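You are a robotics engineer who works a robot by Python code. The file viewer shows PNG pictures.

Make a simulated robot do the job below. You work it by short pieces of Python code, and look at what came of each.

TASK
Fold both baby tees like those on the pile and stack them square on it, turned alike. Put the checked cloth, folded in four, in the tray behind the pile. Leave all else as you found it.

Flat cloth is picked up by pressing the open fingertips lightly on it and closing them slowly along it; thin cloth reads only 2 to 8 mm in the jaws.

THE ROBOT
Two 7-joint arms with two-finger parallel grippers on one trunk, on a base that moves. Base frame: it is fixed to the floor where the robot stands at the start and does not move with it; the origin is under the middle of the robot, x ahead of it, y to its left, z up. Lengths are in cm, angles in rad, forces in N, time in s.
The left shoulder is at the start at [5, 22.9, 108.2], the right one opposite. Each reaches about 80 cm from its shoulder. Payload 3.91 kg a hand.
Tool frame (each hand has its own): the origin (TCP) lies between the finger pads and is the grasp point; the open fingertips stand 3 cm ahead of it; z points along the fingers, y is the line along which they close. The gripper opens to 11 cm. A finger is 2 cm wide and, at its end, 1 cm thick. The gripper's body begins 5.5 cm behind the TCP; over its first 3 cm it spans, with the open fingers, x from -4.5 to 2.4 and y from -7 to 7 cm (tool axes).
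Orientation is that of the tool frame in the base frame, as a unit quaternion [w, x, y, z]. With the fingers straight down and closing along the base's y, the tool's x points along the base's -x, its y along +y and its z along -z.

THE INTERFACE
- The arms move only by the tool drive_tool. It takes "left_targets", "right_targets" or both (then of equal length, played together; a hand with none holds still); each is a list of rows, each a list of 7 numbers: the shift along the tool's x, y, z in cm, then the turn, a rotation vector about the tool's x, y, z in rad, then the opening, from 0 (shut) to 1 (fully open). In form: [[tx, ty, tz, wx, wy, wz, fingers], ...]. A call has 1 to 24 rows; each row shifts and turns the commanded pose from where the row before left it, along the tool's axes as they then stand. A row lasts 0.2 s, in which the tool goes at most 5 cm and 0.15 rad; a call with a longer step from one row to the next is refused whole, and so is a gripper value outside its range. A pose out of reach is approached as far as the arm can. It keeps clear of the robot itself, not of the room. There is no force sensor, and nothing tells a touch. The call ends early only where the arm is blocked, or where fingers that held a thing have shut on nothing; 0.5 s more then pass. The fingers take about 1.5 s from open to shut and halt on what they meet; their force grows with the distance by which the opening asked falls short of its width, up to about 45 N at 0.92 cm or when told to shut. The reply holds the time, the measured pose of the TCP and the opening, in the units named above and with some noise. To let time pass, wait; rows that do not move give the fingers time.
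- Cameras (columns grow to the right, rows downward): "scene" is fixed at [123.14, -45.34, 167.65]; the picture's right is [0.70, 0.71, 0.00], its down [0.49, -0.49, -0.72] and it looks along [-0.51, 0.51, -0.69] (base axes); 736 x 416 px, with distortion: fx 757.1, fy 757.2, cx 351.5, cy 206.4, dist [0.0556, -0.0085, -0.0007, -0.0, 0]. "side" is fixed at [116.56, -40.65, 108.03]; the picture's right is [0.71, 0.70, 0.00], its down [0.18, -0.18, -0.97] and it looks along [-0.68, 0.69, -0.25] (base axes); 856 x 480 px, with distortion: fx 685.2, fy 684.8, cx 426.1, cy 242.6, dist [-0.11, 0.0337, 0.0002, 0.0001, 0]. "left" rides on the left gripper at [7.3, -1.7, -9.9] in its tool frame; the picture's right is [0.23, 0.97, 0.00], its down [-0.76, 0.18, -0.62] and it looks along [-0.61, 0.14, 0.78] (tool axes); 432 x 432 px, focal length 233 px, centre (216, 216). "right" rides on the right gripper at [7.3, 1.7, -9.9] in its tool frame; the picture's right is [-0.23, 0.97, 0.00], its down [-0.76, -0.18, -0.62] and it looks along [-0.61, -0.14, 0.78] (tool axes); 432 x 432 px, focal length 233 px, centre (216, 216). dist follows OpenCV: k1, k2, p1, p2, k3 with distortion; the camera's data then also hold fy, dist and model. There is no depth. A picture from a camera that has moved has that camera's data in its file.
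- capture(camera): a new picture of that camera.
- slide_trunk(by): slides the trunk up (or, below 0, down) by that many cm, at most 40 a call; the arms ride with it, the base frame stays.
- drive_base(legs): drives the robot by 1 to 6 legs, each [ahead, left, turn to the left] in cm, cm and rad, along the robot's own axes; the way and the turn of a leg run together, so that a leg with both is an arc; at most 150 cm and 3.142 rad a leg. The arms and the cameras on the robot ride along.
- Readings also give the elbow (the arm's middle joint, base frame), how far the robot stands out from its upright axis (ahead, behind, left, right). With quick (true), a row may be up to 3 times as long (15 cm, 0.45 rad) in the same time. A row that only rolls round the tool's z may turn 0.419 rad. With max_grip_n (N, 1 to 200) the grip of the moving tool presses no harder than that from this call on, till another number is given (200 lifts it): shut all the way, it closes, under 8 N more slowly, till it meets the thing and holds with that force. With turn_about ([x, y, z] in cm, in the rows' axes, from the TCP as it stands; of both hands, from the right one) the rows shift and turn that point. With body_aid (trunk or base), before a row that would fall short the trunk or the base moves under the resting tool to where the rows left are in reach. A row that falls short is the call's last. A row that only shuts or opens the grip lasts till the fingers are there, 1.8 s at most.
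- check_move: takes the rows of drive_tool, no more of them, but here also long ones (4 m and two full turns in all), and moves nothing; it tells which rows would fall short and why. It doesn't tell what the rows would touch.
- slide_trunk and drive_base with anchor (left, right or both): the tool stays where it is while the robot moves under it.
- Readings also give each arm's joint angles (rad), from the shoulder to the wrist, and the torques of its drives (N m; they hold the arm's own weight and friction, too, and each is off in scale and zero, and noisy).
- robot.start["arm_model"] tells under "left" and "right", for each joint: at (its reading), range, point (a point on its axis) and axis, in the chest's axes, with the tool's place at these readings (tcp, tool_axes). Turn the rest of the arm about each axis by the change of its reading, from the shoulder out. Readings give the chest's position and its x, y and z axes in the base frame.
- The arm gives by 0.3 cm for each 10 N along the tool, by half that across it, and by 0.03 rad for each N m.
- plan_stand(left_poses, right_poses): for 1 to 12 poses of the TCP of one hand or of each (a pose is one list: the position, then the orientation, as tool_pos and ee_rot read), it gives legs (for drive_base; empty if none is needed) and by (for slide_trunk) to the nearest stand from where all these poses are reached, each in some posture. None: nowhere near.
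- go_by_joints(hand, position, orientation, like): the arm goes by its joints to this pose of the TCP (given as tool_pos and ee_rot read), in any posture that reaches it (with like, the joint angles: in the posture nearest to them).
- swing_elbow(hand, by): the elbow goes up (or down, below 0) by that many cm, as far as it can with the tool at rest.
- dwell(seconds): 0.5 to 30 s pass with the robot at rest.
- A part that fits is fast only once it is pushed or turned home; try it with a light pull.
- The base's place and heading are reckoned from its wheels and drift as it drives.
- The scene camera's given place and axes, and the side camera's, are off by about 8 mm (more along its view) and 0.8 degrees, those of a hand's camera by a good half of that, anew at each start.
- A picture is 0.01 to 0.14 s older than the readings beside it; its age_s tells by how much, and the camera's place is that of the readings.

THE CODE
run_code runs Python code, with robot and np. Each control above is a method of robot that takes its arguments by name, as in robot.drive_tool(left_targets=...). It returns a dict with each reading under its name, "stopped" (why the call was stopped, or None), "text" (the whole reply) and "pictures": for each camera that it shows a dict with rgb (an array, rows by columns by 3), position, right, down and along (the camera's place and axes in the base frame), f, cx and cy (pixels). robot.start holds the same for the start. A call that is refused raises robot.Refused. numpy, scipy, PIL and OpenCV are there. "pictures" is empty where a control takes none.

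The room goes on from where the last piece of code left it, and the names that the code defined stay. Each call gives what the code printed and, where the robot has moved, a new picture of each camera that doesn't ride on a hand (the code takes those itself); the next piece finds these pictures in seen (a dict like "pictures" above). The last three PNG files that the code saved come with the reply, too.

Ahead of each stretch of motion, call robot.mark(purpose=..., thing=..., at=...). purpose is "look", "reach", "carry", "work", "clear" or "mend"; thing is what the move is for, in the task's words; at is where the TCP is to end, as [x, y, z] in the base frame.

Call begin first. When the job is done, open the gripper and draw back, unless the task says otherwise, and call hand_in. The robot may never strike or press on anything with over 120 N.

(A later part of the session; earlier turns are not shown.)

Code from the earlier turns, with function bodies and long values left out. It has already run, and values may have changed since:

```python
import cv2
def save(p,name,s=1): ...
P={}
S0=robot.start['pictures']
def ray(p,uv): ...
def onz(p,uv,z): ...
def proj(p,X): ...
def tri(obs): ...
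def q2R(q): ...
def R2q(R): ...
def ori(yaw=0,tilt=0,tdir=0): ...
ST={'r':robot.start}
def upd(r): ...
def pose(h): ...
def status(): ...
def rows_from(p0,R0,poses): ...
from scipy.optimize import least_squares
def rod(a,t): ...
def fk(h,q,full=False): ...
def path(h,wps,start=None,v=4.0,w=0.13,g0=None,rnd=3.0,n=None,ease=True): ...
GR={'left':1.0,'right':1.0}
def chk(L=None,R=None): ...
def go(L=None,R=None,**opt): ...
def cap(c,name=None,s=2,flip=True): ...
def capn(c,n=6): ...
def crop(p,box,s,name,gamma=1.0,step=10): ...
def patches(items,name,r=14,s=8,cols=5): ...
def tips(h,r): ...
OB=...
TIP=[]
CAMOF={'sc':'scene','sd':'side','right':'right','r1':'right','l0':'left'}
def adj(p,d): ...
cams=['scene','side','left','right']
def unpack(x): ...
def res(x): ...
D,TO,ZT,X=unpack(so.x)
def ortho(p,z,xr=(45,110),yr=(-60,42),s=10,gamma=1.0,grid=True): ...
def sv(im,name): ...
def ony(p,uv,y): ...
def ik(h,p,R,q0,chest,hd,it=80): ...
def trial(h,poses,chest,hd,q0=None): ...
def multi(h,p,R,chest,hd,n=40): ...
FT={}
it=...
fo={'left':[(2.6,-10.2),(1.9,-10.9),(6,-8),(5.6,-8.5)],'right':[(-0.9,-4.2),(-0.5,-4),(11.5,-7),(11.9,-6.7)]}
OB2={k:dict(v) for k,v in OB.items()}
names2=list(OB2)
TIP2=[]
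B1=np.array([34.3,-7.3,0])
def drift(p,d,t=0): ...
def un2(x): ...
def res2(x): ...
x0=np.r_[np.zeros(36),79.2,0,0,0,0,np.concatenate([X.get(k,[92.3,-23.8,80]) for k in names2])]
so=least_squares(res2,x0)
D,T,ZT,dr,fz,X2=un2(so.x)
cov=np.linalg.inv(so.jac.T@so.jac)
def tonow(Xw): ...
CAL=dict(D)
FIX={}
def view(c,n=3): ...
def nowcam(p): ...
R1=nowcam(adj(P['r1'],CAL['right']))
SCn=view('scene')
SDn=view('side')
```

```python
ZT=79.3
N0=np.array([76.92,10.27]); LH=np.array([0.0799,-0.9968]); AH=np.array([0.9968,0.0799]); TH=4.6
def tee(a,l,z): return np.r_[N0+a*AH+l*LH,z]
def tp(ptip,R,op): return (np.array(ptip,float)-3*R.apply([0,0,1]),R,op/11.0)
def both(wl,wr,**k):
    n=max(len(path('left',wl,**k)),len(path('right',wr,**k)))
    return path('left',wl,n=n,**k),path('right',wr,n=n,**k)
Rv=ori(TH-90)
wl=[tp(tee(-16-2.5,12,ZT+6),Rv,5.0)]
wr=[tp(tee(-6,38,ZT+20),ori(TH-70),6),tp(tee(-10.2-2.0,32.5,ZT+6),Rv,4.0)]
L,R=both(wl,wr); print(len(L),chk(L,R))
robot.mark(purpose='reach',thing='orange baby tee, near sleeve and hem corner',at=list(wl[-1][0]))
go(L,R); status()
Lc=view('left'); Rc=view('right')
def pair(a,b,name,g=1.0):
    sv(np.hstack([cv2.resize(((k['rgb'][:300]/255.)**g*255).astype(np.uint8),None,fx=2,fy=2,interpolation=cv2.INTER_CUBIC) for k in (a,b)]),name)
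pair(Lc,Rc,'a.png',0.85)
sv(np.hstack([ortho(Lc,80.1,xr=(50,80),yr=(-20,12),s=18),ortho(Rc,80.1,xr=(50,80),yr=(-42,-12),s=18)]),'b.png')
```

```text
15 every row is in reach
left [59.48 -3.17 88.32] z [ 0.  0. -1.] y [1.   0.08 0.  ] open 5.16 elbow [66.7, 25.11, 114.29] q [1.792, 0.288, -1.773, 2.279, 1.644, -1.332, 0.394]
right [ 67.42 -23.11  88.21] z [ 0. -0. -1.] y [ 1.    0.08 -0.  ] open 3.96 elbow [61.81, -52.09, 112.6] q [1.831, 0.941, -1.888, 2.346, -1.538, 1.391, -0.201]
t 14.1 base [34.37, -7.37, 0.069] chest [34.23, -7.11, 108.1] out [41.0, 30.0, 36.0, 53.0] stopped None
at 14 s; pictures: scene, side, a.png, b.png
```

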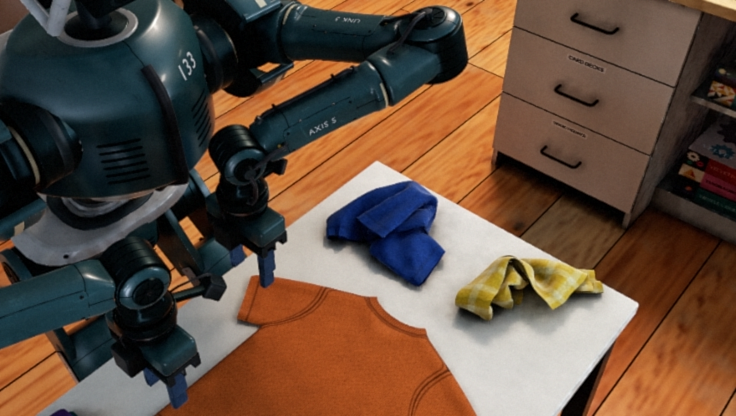

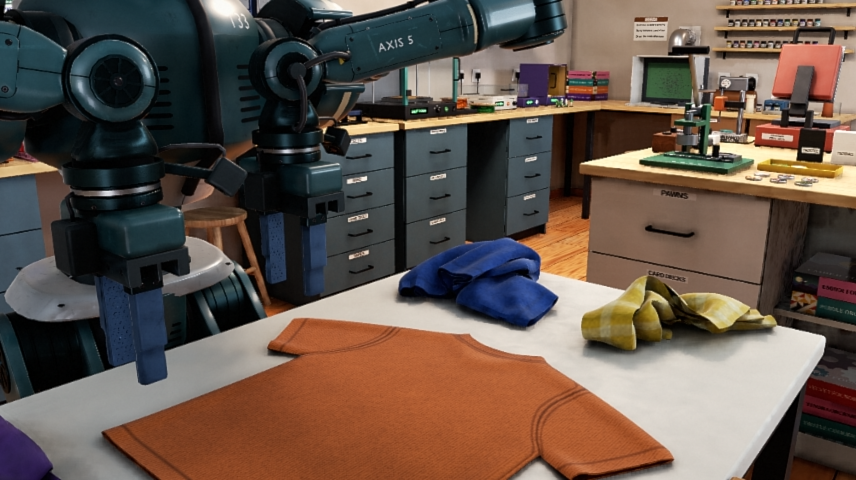

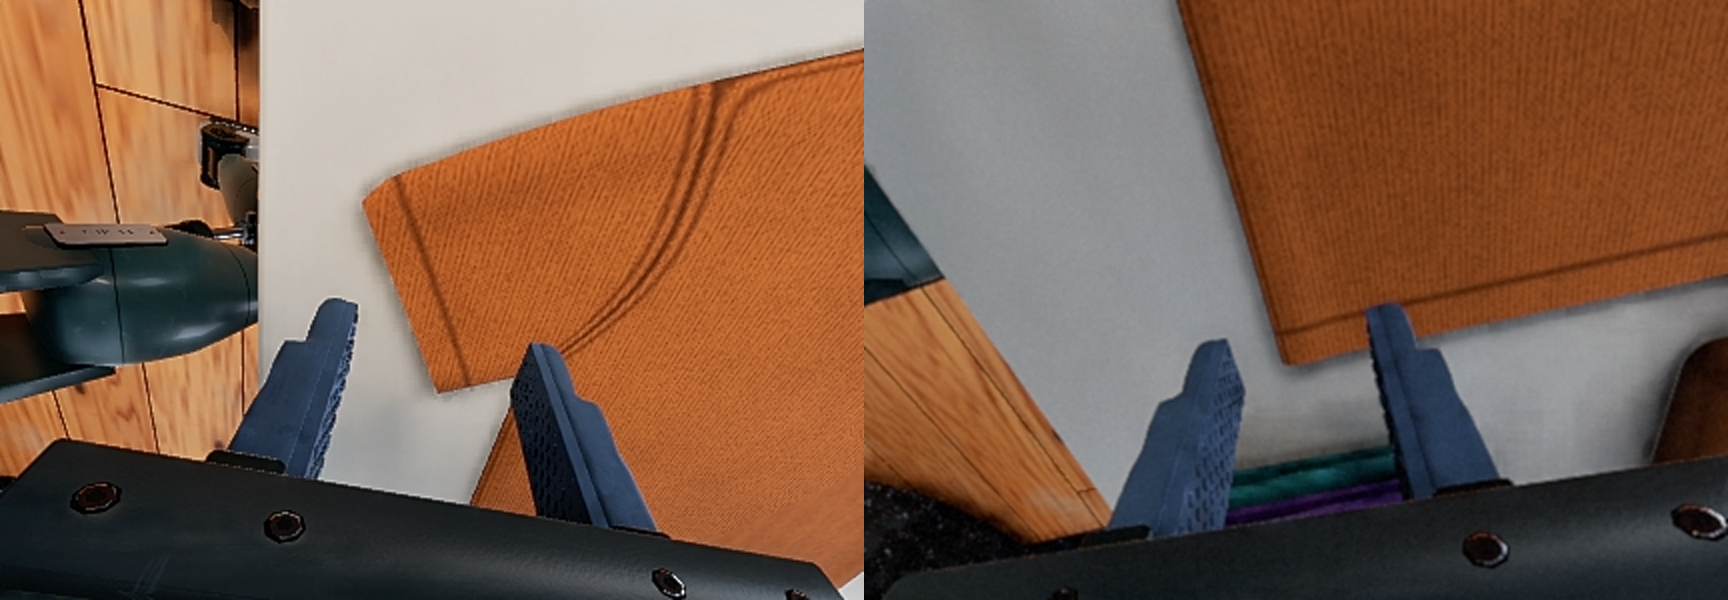

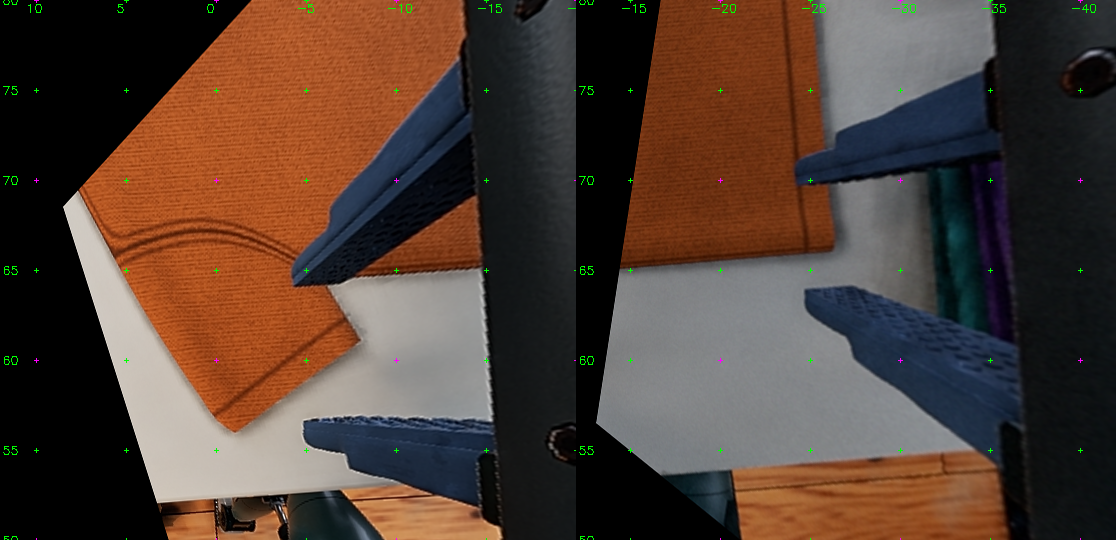

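```python
def Fest(h,r,r0):
    q=r[h+'_joint angles']; x,Rx,pts,axs=fk(h,q,True); J=np.cross(axs,(x-pts)/100)
    dt=np.array(r[h+'_joint torques'])-np.array(r0[h+'_joint torques'])
    return -np.linalg.lstsq(J,dt,rcond=None)[0]
gl=tee(-16-2.5,12,0); gr=tee(-10.4-2.0,32.5,0)
L,R=both([tp(gl+[0,0,80.3],Rv,5.0)],[tp(gr+[0,0,80.3],Rv,4.0)],v=2.5)
go(L,R); r0=ST['r']; print(pose('left')[0],pose('right')[0],r0['left_joint torques'],r0['right_joint torques'])
for k in range(2):
    r=upd(robot.drive_tool(left_targets=[[0,0,0.45,0,0,0,5/11]],right_targets=[[0,0,0.45,0,0,0,4/11]]))
    print(r['clock'],pose('left')[0],pose('right')[0],Fest('left',r,r0),Fest('right',r,r0),r['stopped'],r['left_joint torques'],r['right_joint torques'])
Lc=view('left'); Rc=view('right'); pair(Lc,Rc,'a.png',0.85)
crop(view('side'),(60,280,400,470),4,'b.png',0.8,20)
```

```text
[59.46 -3.22 83.28] [ 67.14 -23.07  83.3 ] [10.51, 0.24, 4.64, 0.34, -0.06, -0.08, 0.08] [10.74, -0.98, 6.75, 2.09, -0.21, 0.3, -0.2]
16.0 [59.47 -3.22 83.09] [ 67.15 -23.07  83.18] [0.89 0.73 7.43] [-0.63 -2.11 10.91] None [8.63, -0.13, 3.02, 0.47, -0.06, 0.11, 0.14] [8.12, -1.71, 4.45, 1.7, -0.19, -0.02, -0.16]
16.4 [59.46 -3.23 83.05] [ 67.14 -23.06  83.14] [ 0.41  4.56 22.95] [-1.34 -3.28 20.56] None [5.24, -0.94, 0.42, -0.55, -0.23, 0.52, 0.12] [5.82, -1.9, 2.33, 1.33, -0.35, -0.48, -0.2]
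at 16 s; pictures: scene, side, a.png, b.png
```

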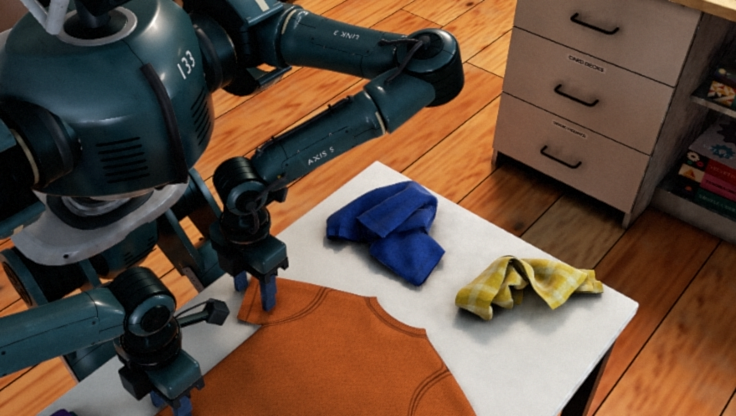

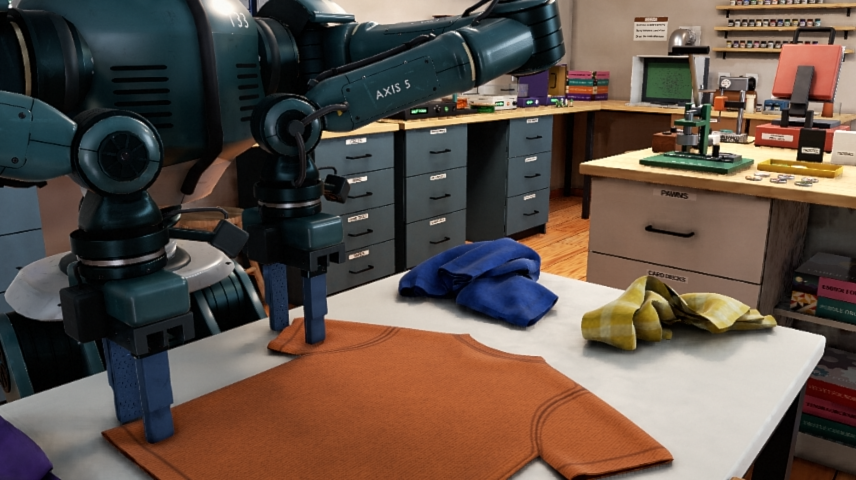

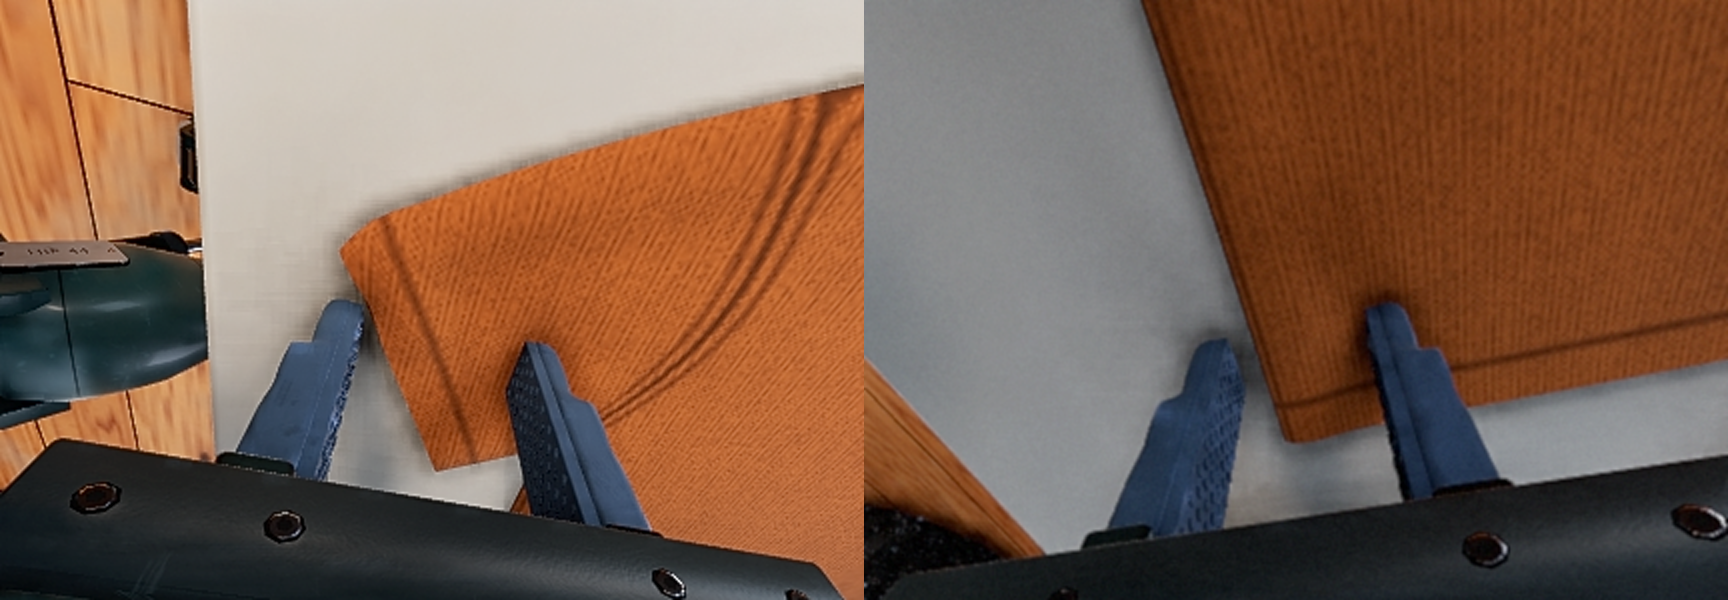

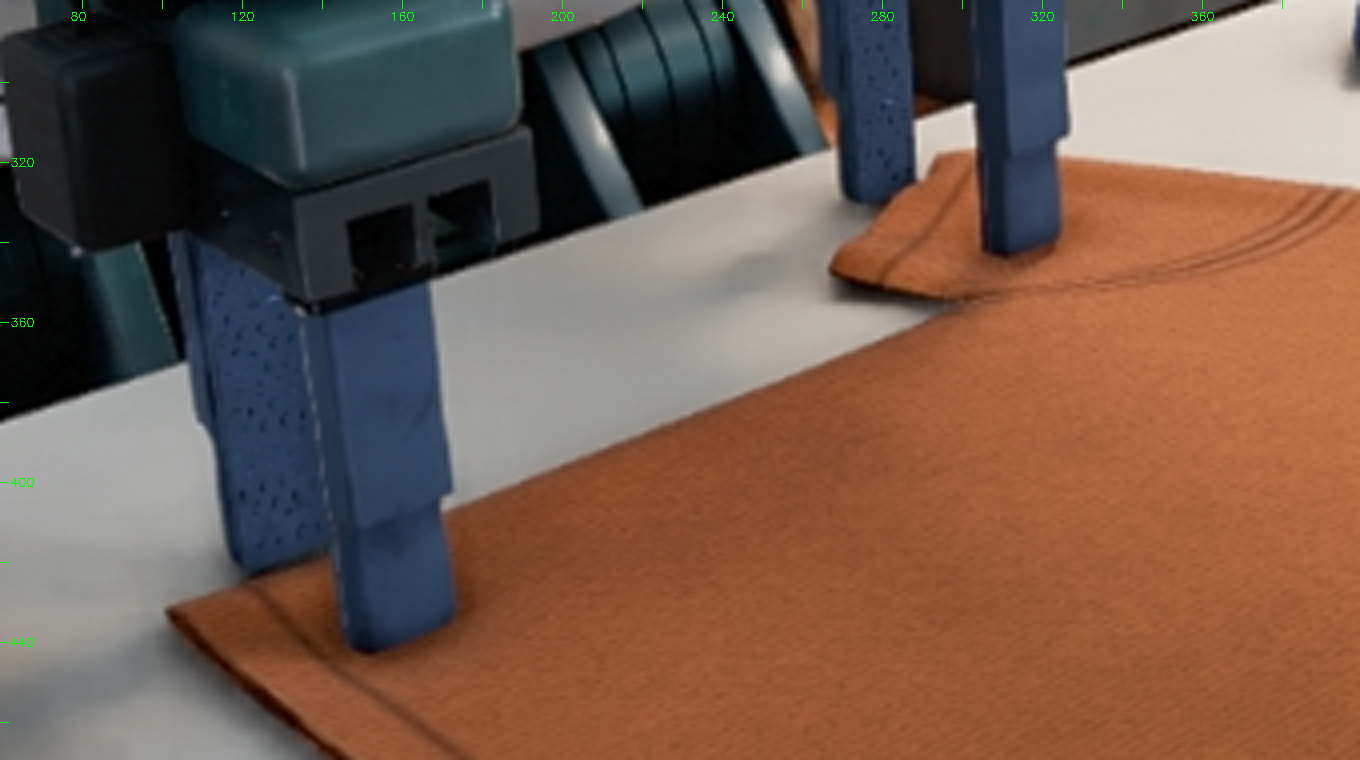

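```python
CMD={'left':(np.r_[gl[:2],82.39],Rv),'right':(np.r_[gr[:2],82.40],Rv)}
def sync(*hs):
    for h in hs or ('left','right'): CMD[h]=pose(h)
_path=path
def path(h,wps,start=None,**k): return _path(h,wps,start=start if start is not None else CMD[h],**k)
def chk(L=None,R=None):
    kw={}
    for h,ps in (('left',L),('right',R)):
        if ps:
            n=max(len(L or []),len(R or [])); ps=list(ps)+[ps[-1]]*(n-len(ps))
            if len(ps)>24: ps=[ps[int(round(i))] for i in np.linspace(0,len(ps)-1,24)]
            kw[h+'_targets']=rows_from(*CMD[h],ps)
    return robot.check_move(**kw)['text']
def go(L=None,R=None,tol=1.5,**opt):
    n=max(len(L or []),len(R or [])); d={}
    for h,ps in (('left',L),('right',R)):
        if ps: d[h]=list(ps)+[ps[-1]]*(n-len(ps))
    k=int(np.ceil(n/24)); m=int(np.ceil(n/k))
    for i in range(0,n,m):
        kw={h+'_targets':rows_from(*CMD[h],d[h][i:i+m]) for h in d}
        r=upd(robot.drive_tool(**kw,**opt))
        for h in d:
            e=d[h][min(i+m,n)-1]; GR[h]=e[2]; CMD[h]=(np.array(e[0],float),e[1])
        err={h:round(float(np.linalg.norm(pose(h)[0]-CMD[h][0])),2) for h in d}
        if r['stopped'] or max(err.values())>tol:
            print('STOP',r['stopped'],err,r['text'][:300]); sync(*d); return False
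    return True
def pinch(pin,u,R,op0,zc,n=9,opend=0.6):
    """pin: xy of the pad edge of the finger that stays put; u: unit xy vector from it to the other finger; zc: commanded height of that edge"""
    y=R.apply([0,1,0]); y=y*np.sign(y[:2]@u); base=np.r_[pin[:2],zc]
    ops=np.linspace(op0,opend,n+1); out=[]
    for i in range(n+1):
        p,_,_=tp(base+y*ops[min(i+1,n)]/2,R,0); out.append((p,R,ops[i]/11))
    out.append((out[-1][0],R,0.0))
    return out
Rt=ori(TH-90,6,TH)
L=pinch(tee(-16,12,0),-AH,Rt,5.0,79.85); R=pinch(tee(-10.4,32.5,0),-AH,Rt,4.0,79.9)
robot.mark(purpose='work',thing='orange baby tee, pinch the near side',at=list(L[-1][0]))
go(L,R); status(); print(Fest('left',ST['r'],r0),Fest('right',ST['r'],r0))
Lc=view('left'); Rc=view('right'); pair(Lc,Rc,'a.png',0.85)
crop(view('side'),(60,280,400,470),4,'b.png',0.8,20)
```

```text
left [61.31 -3.13 83.06] z [ 0.11  0.01 -0.99] y [0.99 0.09 0.11] open 0.3 elbow [67.5, 23.8, 112.1] q [1.723, 0.239, -1.925, 2.255, 1.384, -1.281, 0.482]
right [ 68.61 -22.95  83.16] z [ 0.11  0.01 -0.99] y [0.99 0.08 0.11] open 0.24 elbow [62.41, -51.89, 110.01] q [1.702, 0.93, -1.963, 2.353, -1.836, 1.293, -0.124]
t 19.3 base [34.37, -7.37, 0.069] chest [34.19, -7.09, 108.15] out [41.0, 30.0, 36.0, 53.0] stopped None
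[-1.2   0.01  6.49] [0.25 1.37 8.51]
at 19 s; pictures: scene, side, a.png, b.png
```

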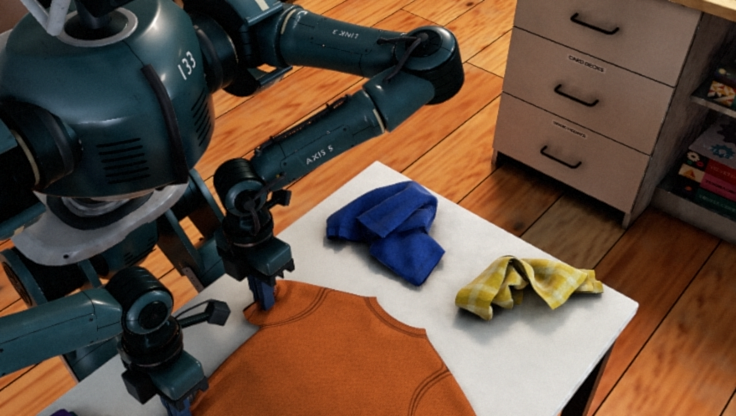

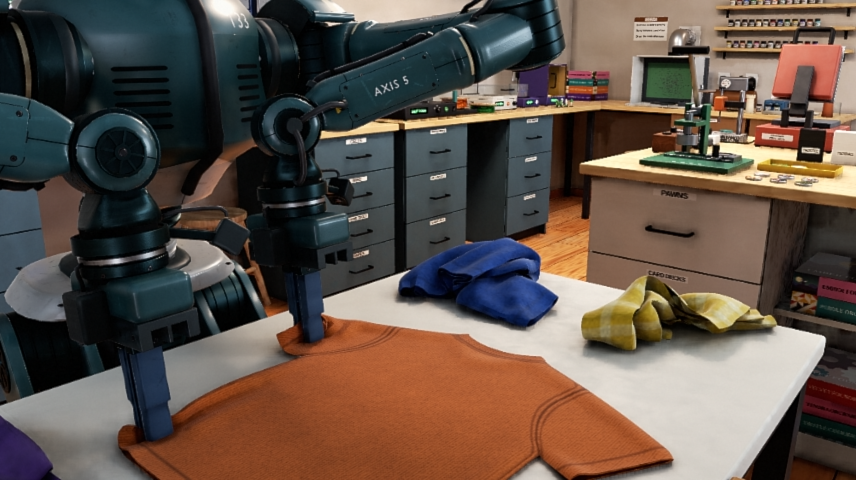

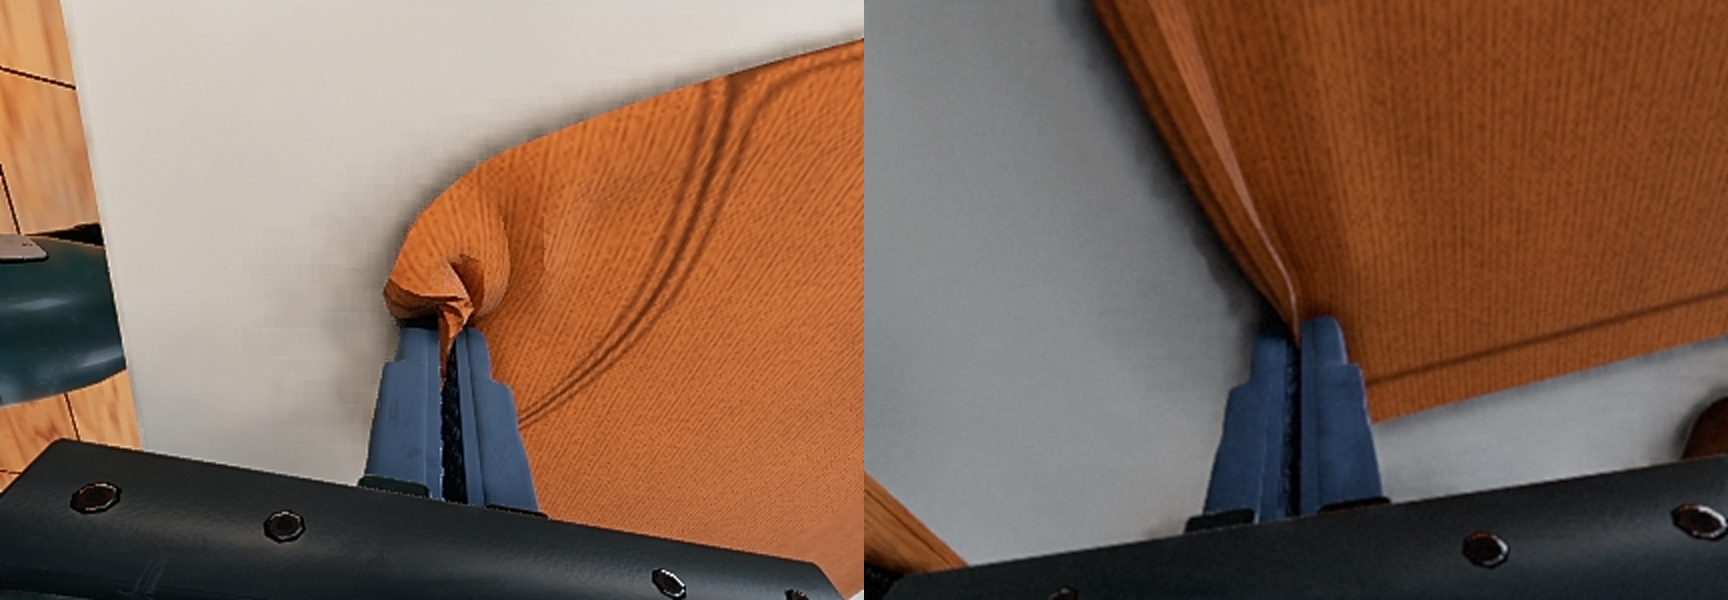

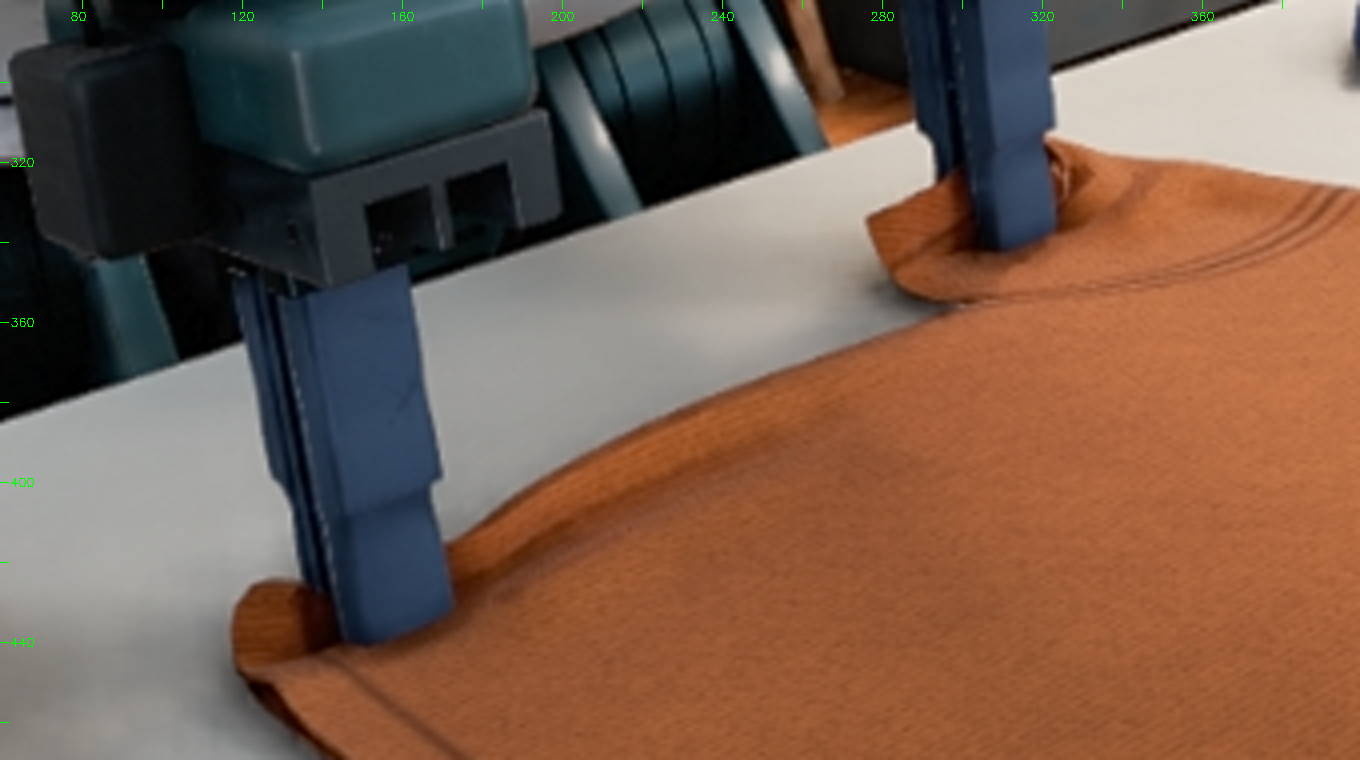

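```python
def arc(a0,a1,l0,l1,z0,z1,hh,t0,t1,n,yaw,tdir,fr=None):
    fr=fr or tee; out=[]
    for i in range(1,n+1):
        s=i/n; s=0.5*s+0.5*(3*s*s-2*s**3); ph=np.pi*s; c=(1-np.cos(ph))/2
        out.append(tp(fr(a0+(a1-a0)*c,l0+(l1-l0)*c,z0+(z1-z0)*s+hh*np.sin(ph)),ori(yaw,t0+(t1-t0)*s,tdir),0))
    return out
L=arc(-16.2,1.3,12,12,80.1,81.6,7.0,6,-25,14,TH-90,TH); R=arc(-10.6,-4.1,32.5,32.5,80.1,81.6,2.6,6,-30,14,TH-90,TH)
print(chk(L,R))
robot.mark(purpose='work',thing='orange baby tee, fold the near side in',at=list(L[-1][0]))
if 'every row' in chk(L,R): go(L,R)
status()
Lc=view('left'); Rc=view('right'); pair(Lc,Rc,'a.png',0.85)
crop(view('side'),(100,260,600,480),3,'b.png',0.8,20)
```

```text
every row is in reach
left [80.4  -1.46 84.34] z [-0.42 -0.04 -0.91] y [ 0.9   0.08 -0.42] open 0.3 elbow [68.31, 21.0, 107.1] q [1.548, 0.152, -1.765, 1.117, 1.995, -1.63, -0.618]
right [ 76.95 -22.27  84.29] z [-0.49 -0.04 -0.87] y [ 0.87  0.07 -0.5 ] open 0.24 elbow [68.32, -44.09, 108.9] q [1.621, 0.62, -1.88, 1.531, -1.122, 1.635, -0.728]
t 22.5 base [34.37, -7.37, 0.069] chest [34.23, -7.11, 108.15] out [60.0, 30.0, 33.0, 46.0] stopped None
at 23 s; pictures: scene, side, a.png, b.png
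```

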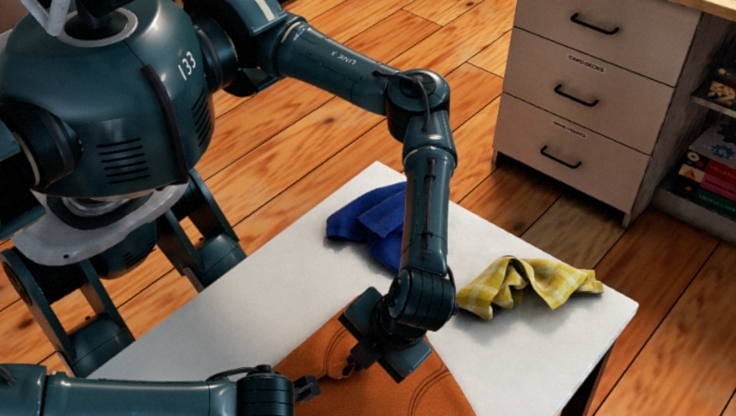

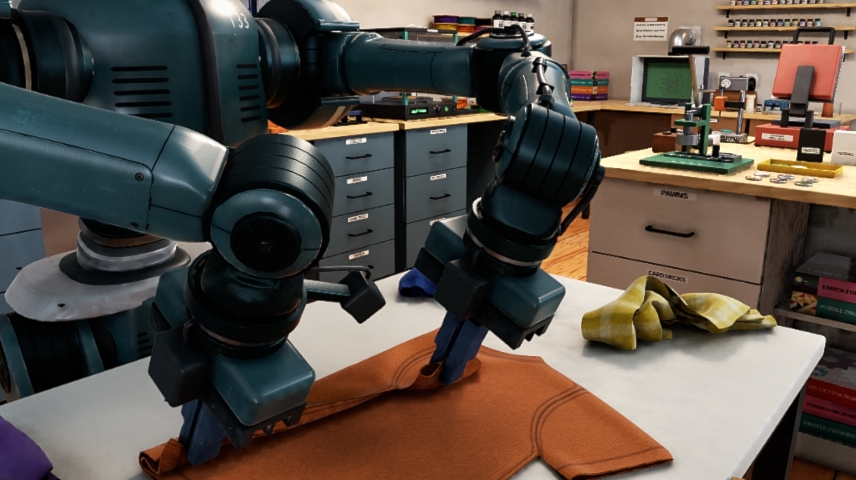

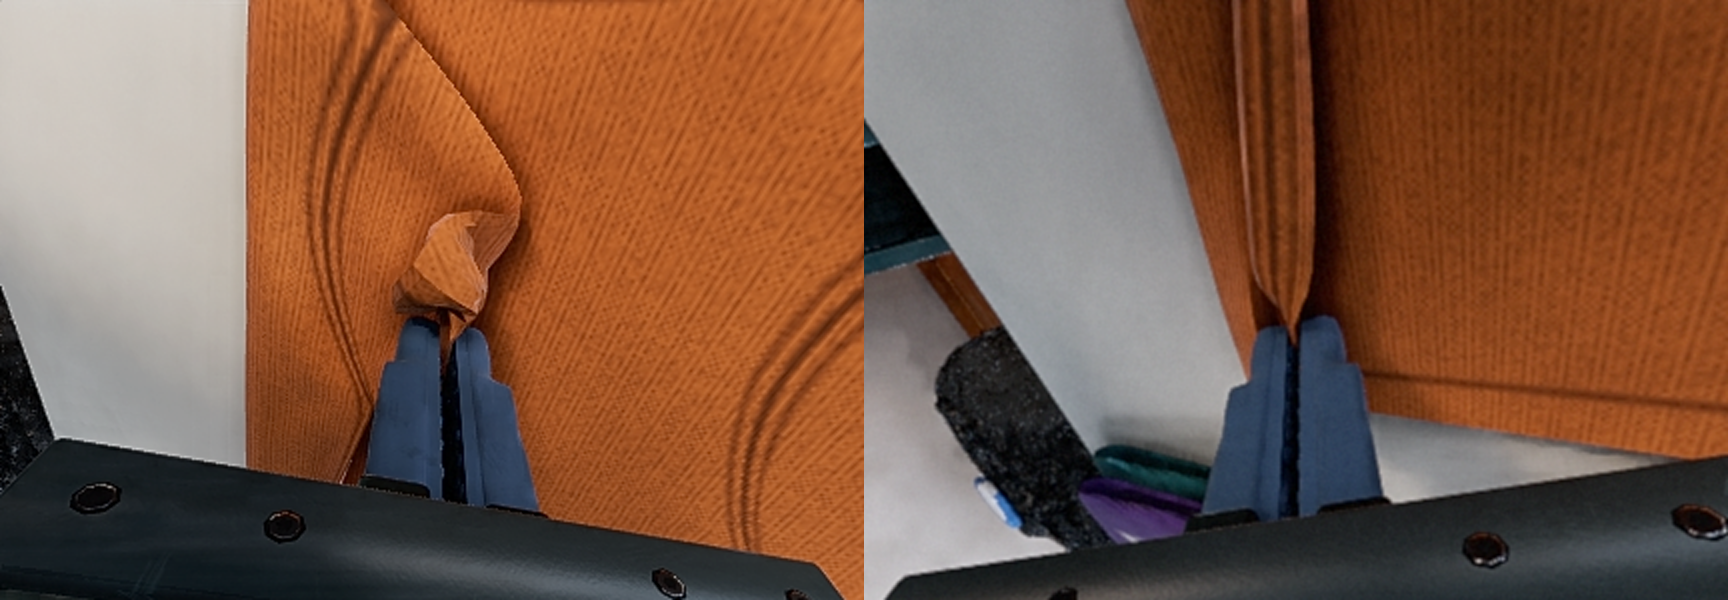

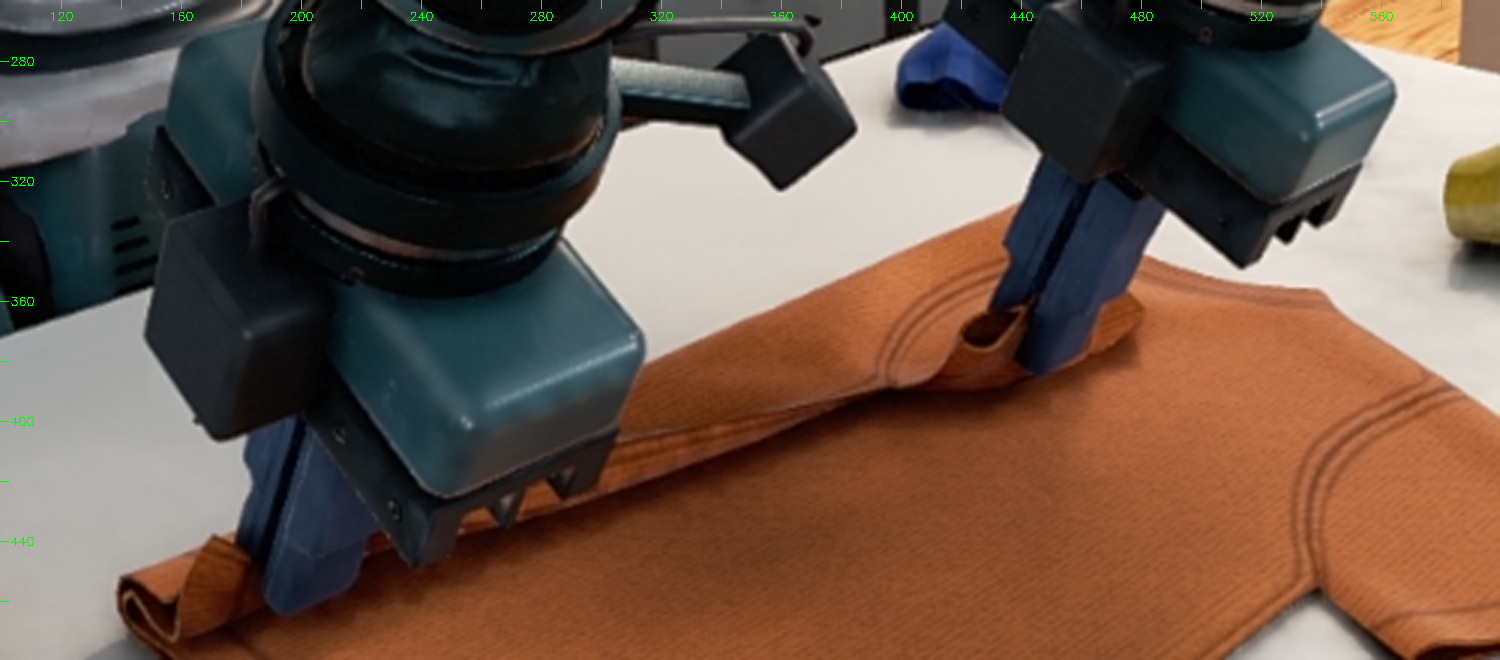

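```python
def inv(Pw): 
    d=np.array(Pw).reshape(-1,3)[:,:2]-N0; return np.stack([d@AH,d@LH],1)
print(inv(onz(Lc,[(124,10),(123,100),(123,220)],80.2)), inv(onz(Rc,[(131,0),(163,90),(193,190)],80.2)))
sv(np.hstack([ortho(Lc,80.3,xr=(62,92),yr=(-16,14),s=18),ortho(Rc,80.3,xr=(62,92),yr=(-36,-6),s=18)]),'b.png')
```

```text
[[-7.18  5.56]
 [-7.33 10.45]
 [-7.5  21.88]] [[-7.86 23.57]
 [-7.74 27.66]
 [-8.1  34.91]]
at 23 s; pictures: b.png
```

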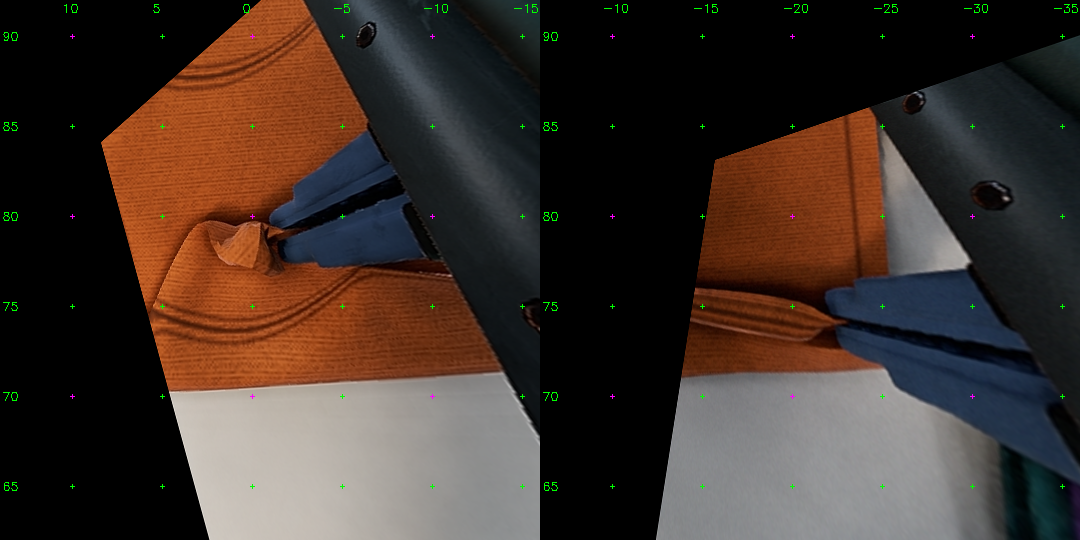

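```python
Rl=ori(TH-90,-25,TH); Rr=ori(TH-90,-30,TH)
L=[tp(tee(1.3,12,81.6),Rl,0),tp(tee(1.3,12,81.6),Rl,0),tp(tee(1.6,12,81.6),Rl,1.5),tp(tee(2.3,12,81.7),Rl,3),tp(tee(3.6,12,82.0),Rl,4)]
R=[tp(tee(-3.6,32.5,81.6),Rr,0),tp(tee(-3.2,32.5,81.6),Rr,0),tp(tee(-2.9,32.5,81.6),Rr,1.5),tp(tee(-2.2,32.5,81.7),Rr,3),tp(tee(-1,32.5,82.0),Rr,3.5)]
Rf=ori(TH-90,-6,TH)
L+=path('left',[tp(tee(6,12,84),ori(TH-90,-18,TH),4.5),tp(tee(12,12,88),Rf,5)],start=L[-1][:2],g0=L[-1][2],n=6,ease=False)
R+=path('right',[tp(tee(2,32.5,84),ori(TH-90,-20,TH),4),tp(tee(7,32.5,88),Rf,4)],start=R[-1][:2],g0=R[-1][2],n=6,ease=False)
c=chk(L,R); print(c)
robot.mark(purpose='clear',thing='orange baby tee, near side',at=list(L[-1][0]))
if 'every row' in c and go(L,R):
    robot.mark(purpose='reach',thing='orange baby tee, far sleeve and hem corner',at=list(tee(17,12,91)))
    r=upd(robot.drive_base(legs=[[5.0,0,0]])); sync()
status()
Lc=view('left'); Rc=view('right'); pair(Lc,Rc,'a.png',0.85)
sv(np.hstack([ortho(Lc,80.1,xr=(66,104),yr=(-20,14),s=16),ortho(Rc,80.1,xr=(66,104),yr=(-40,-6),s=16),ortho(view('side'),80.1,xr=(66,104),yr=(-28,14),s=16)]),'b.png')
```

```text
every row is in reach
left [95.02 -0.28 91.01] z [-0.11 -0.01 -0.99] y [ 0.99  0.08 -0.11] open 5.04 elbow [73.3, 18.39, 111.49] q [1.689, 0.058, -1.765, 0.873, 1.862, -1.576, -0.764]
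right [ 91.72 -21.18  90.96] z [-0.11 -0.01 -0.99] y [ 0.99  0.08 -0.11] open 3.9 elbow [73.2, -42.8, 113.2] q [1.778, 0.583, -1.838, 1.431, -1.3, 1.52, -0.775]
t 27.0 base [39.38, -6.62, 0.074] chest [39.17, -6.74, 108.22] out [64.0, 30.0, 30.0, 46.0] stopped None
at 27 s; pictures: scene, side, a.png, b.png
```

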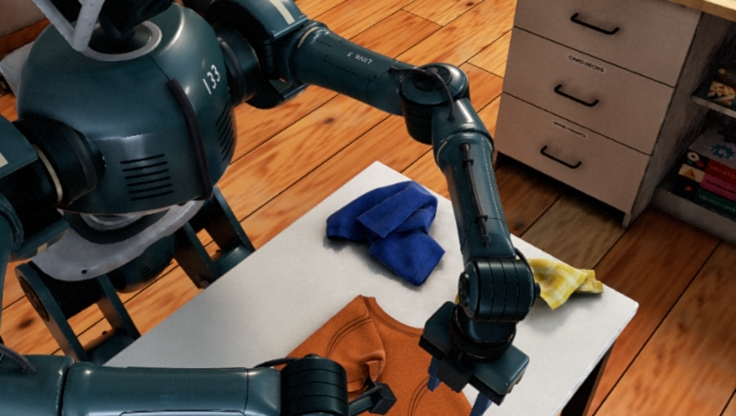

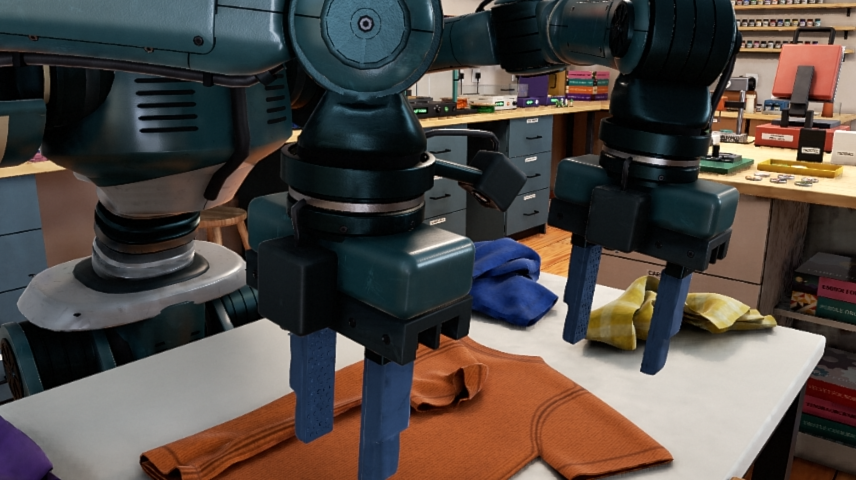

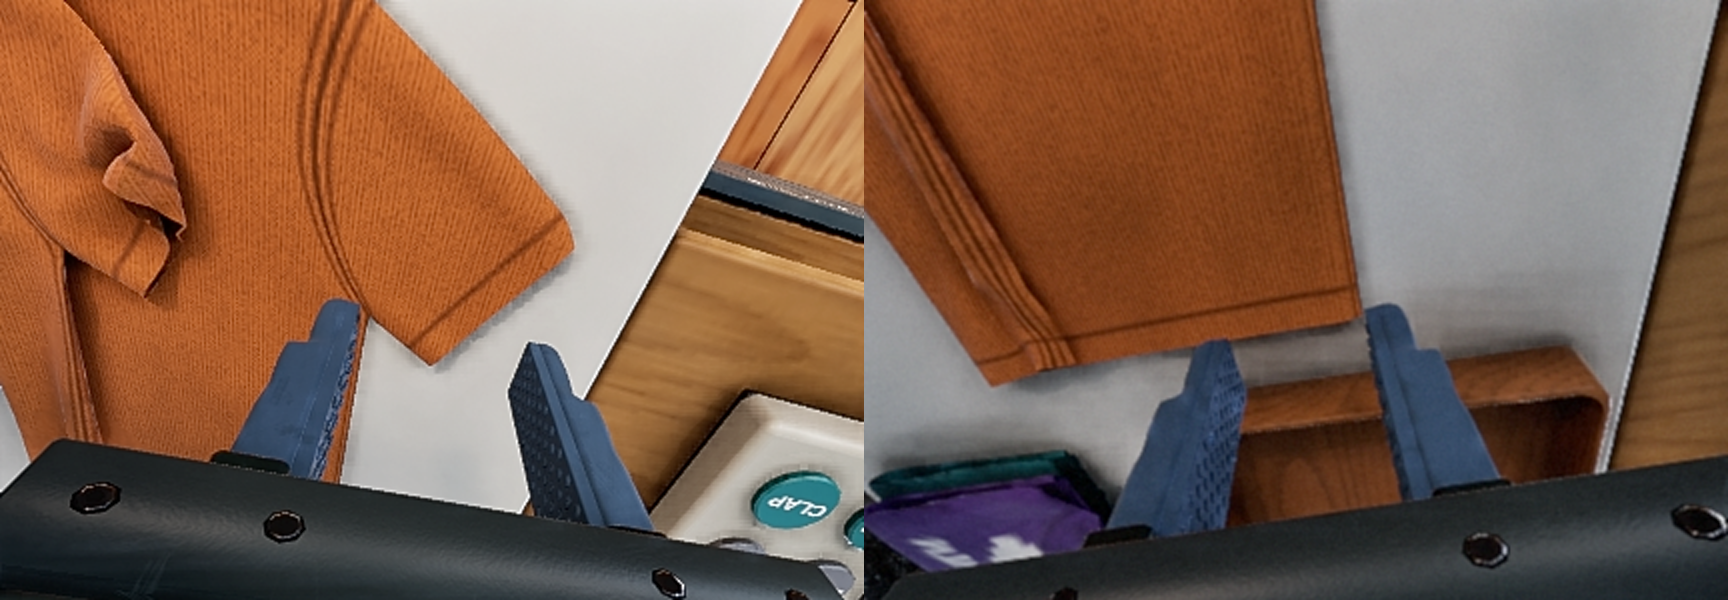

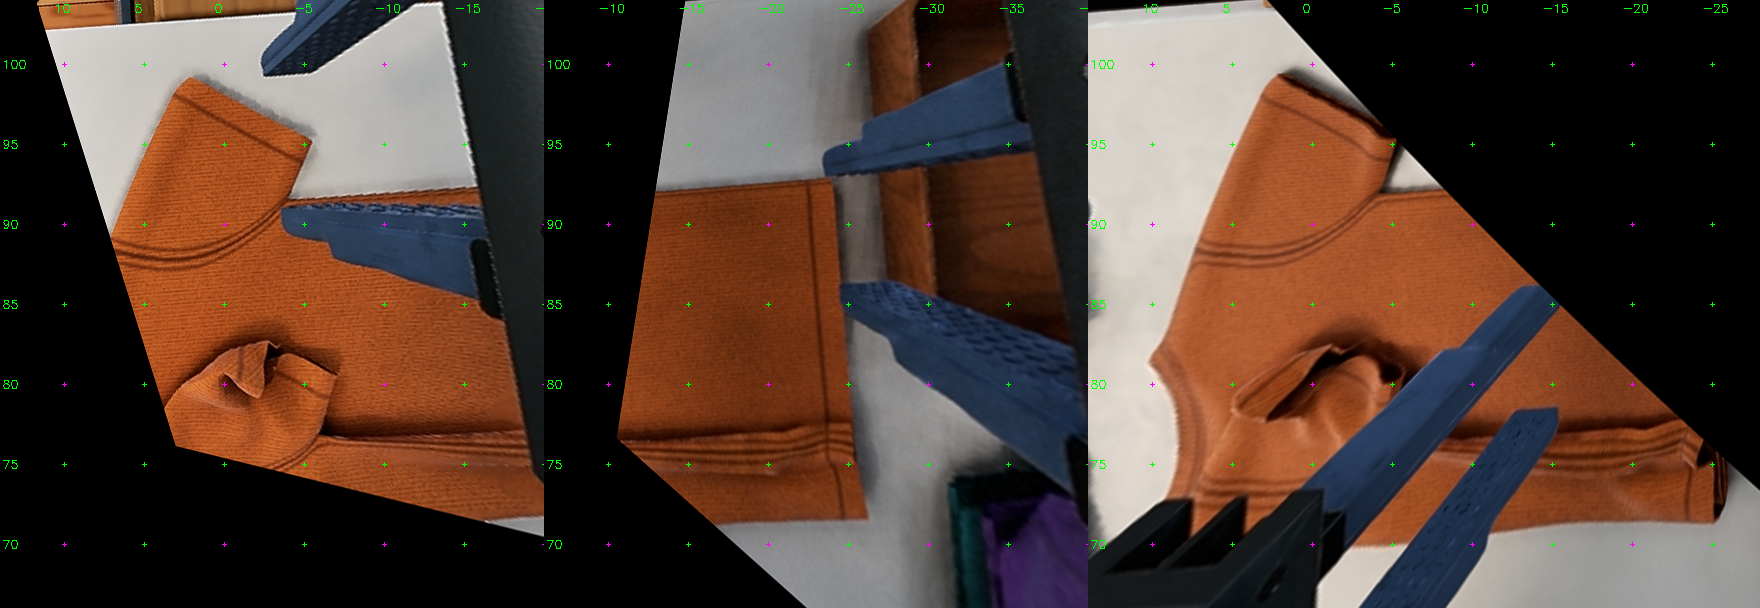

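```python
SDn=view('side',6); SCn=view('scene',6)
crop(SDn,(380,320,560,440),6,'a.png',0.8); crop(SCn,(290,280,440,416),6,'b.png',0.8)
print('far sleeve corners L cam',onz(Lc,[(287,123),(215,182.5),(185,158)],80.15),'side',onz(SDn,[(673.5,459),(571,478),(540.5,456)],80.15))
print('far hem',onz(Rc,[(248,159)],80.15))
it=[]
for p in (SCn,SDn):
    for h in ('left','right'):
        for Xt in tips(h,ST['r']): it.append((p,proj(p,Xt)[0],h))
patches(it,'c.png',r=18,cols=4)
```

```text
far sleeve corners L cam [[99.14  2.21 80.15]
 [95.2  -5.46 80.15]
 [91.64 -3.96 80.15]] side [[99.44  2.07 80.15]
 [95.32 -5.09 80.15]
 [92.13 -4.29 80.15]]
far hem [[ 92.78 -24.01  80.15]]
at 27 s; pictures: a.png, b.png, c.png
```

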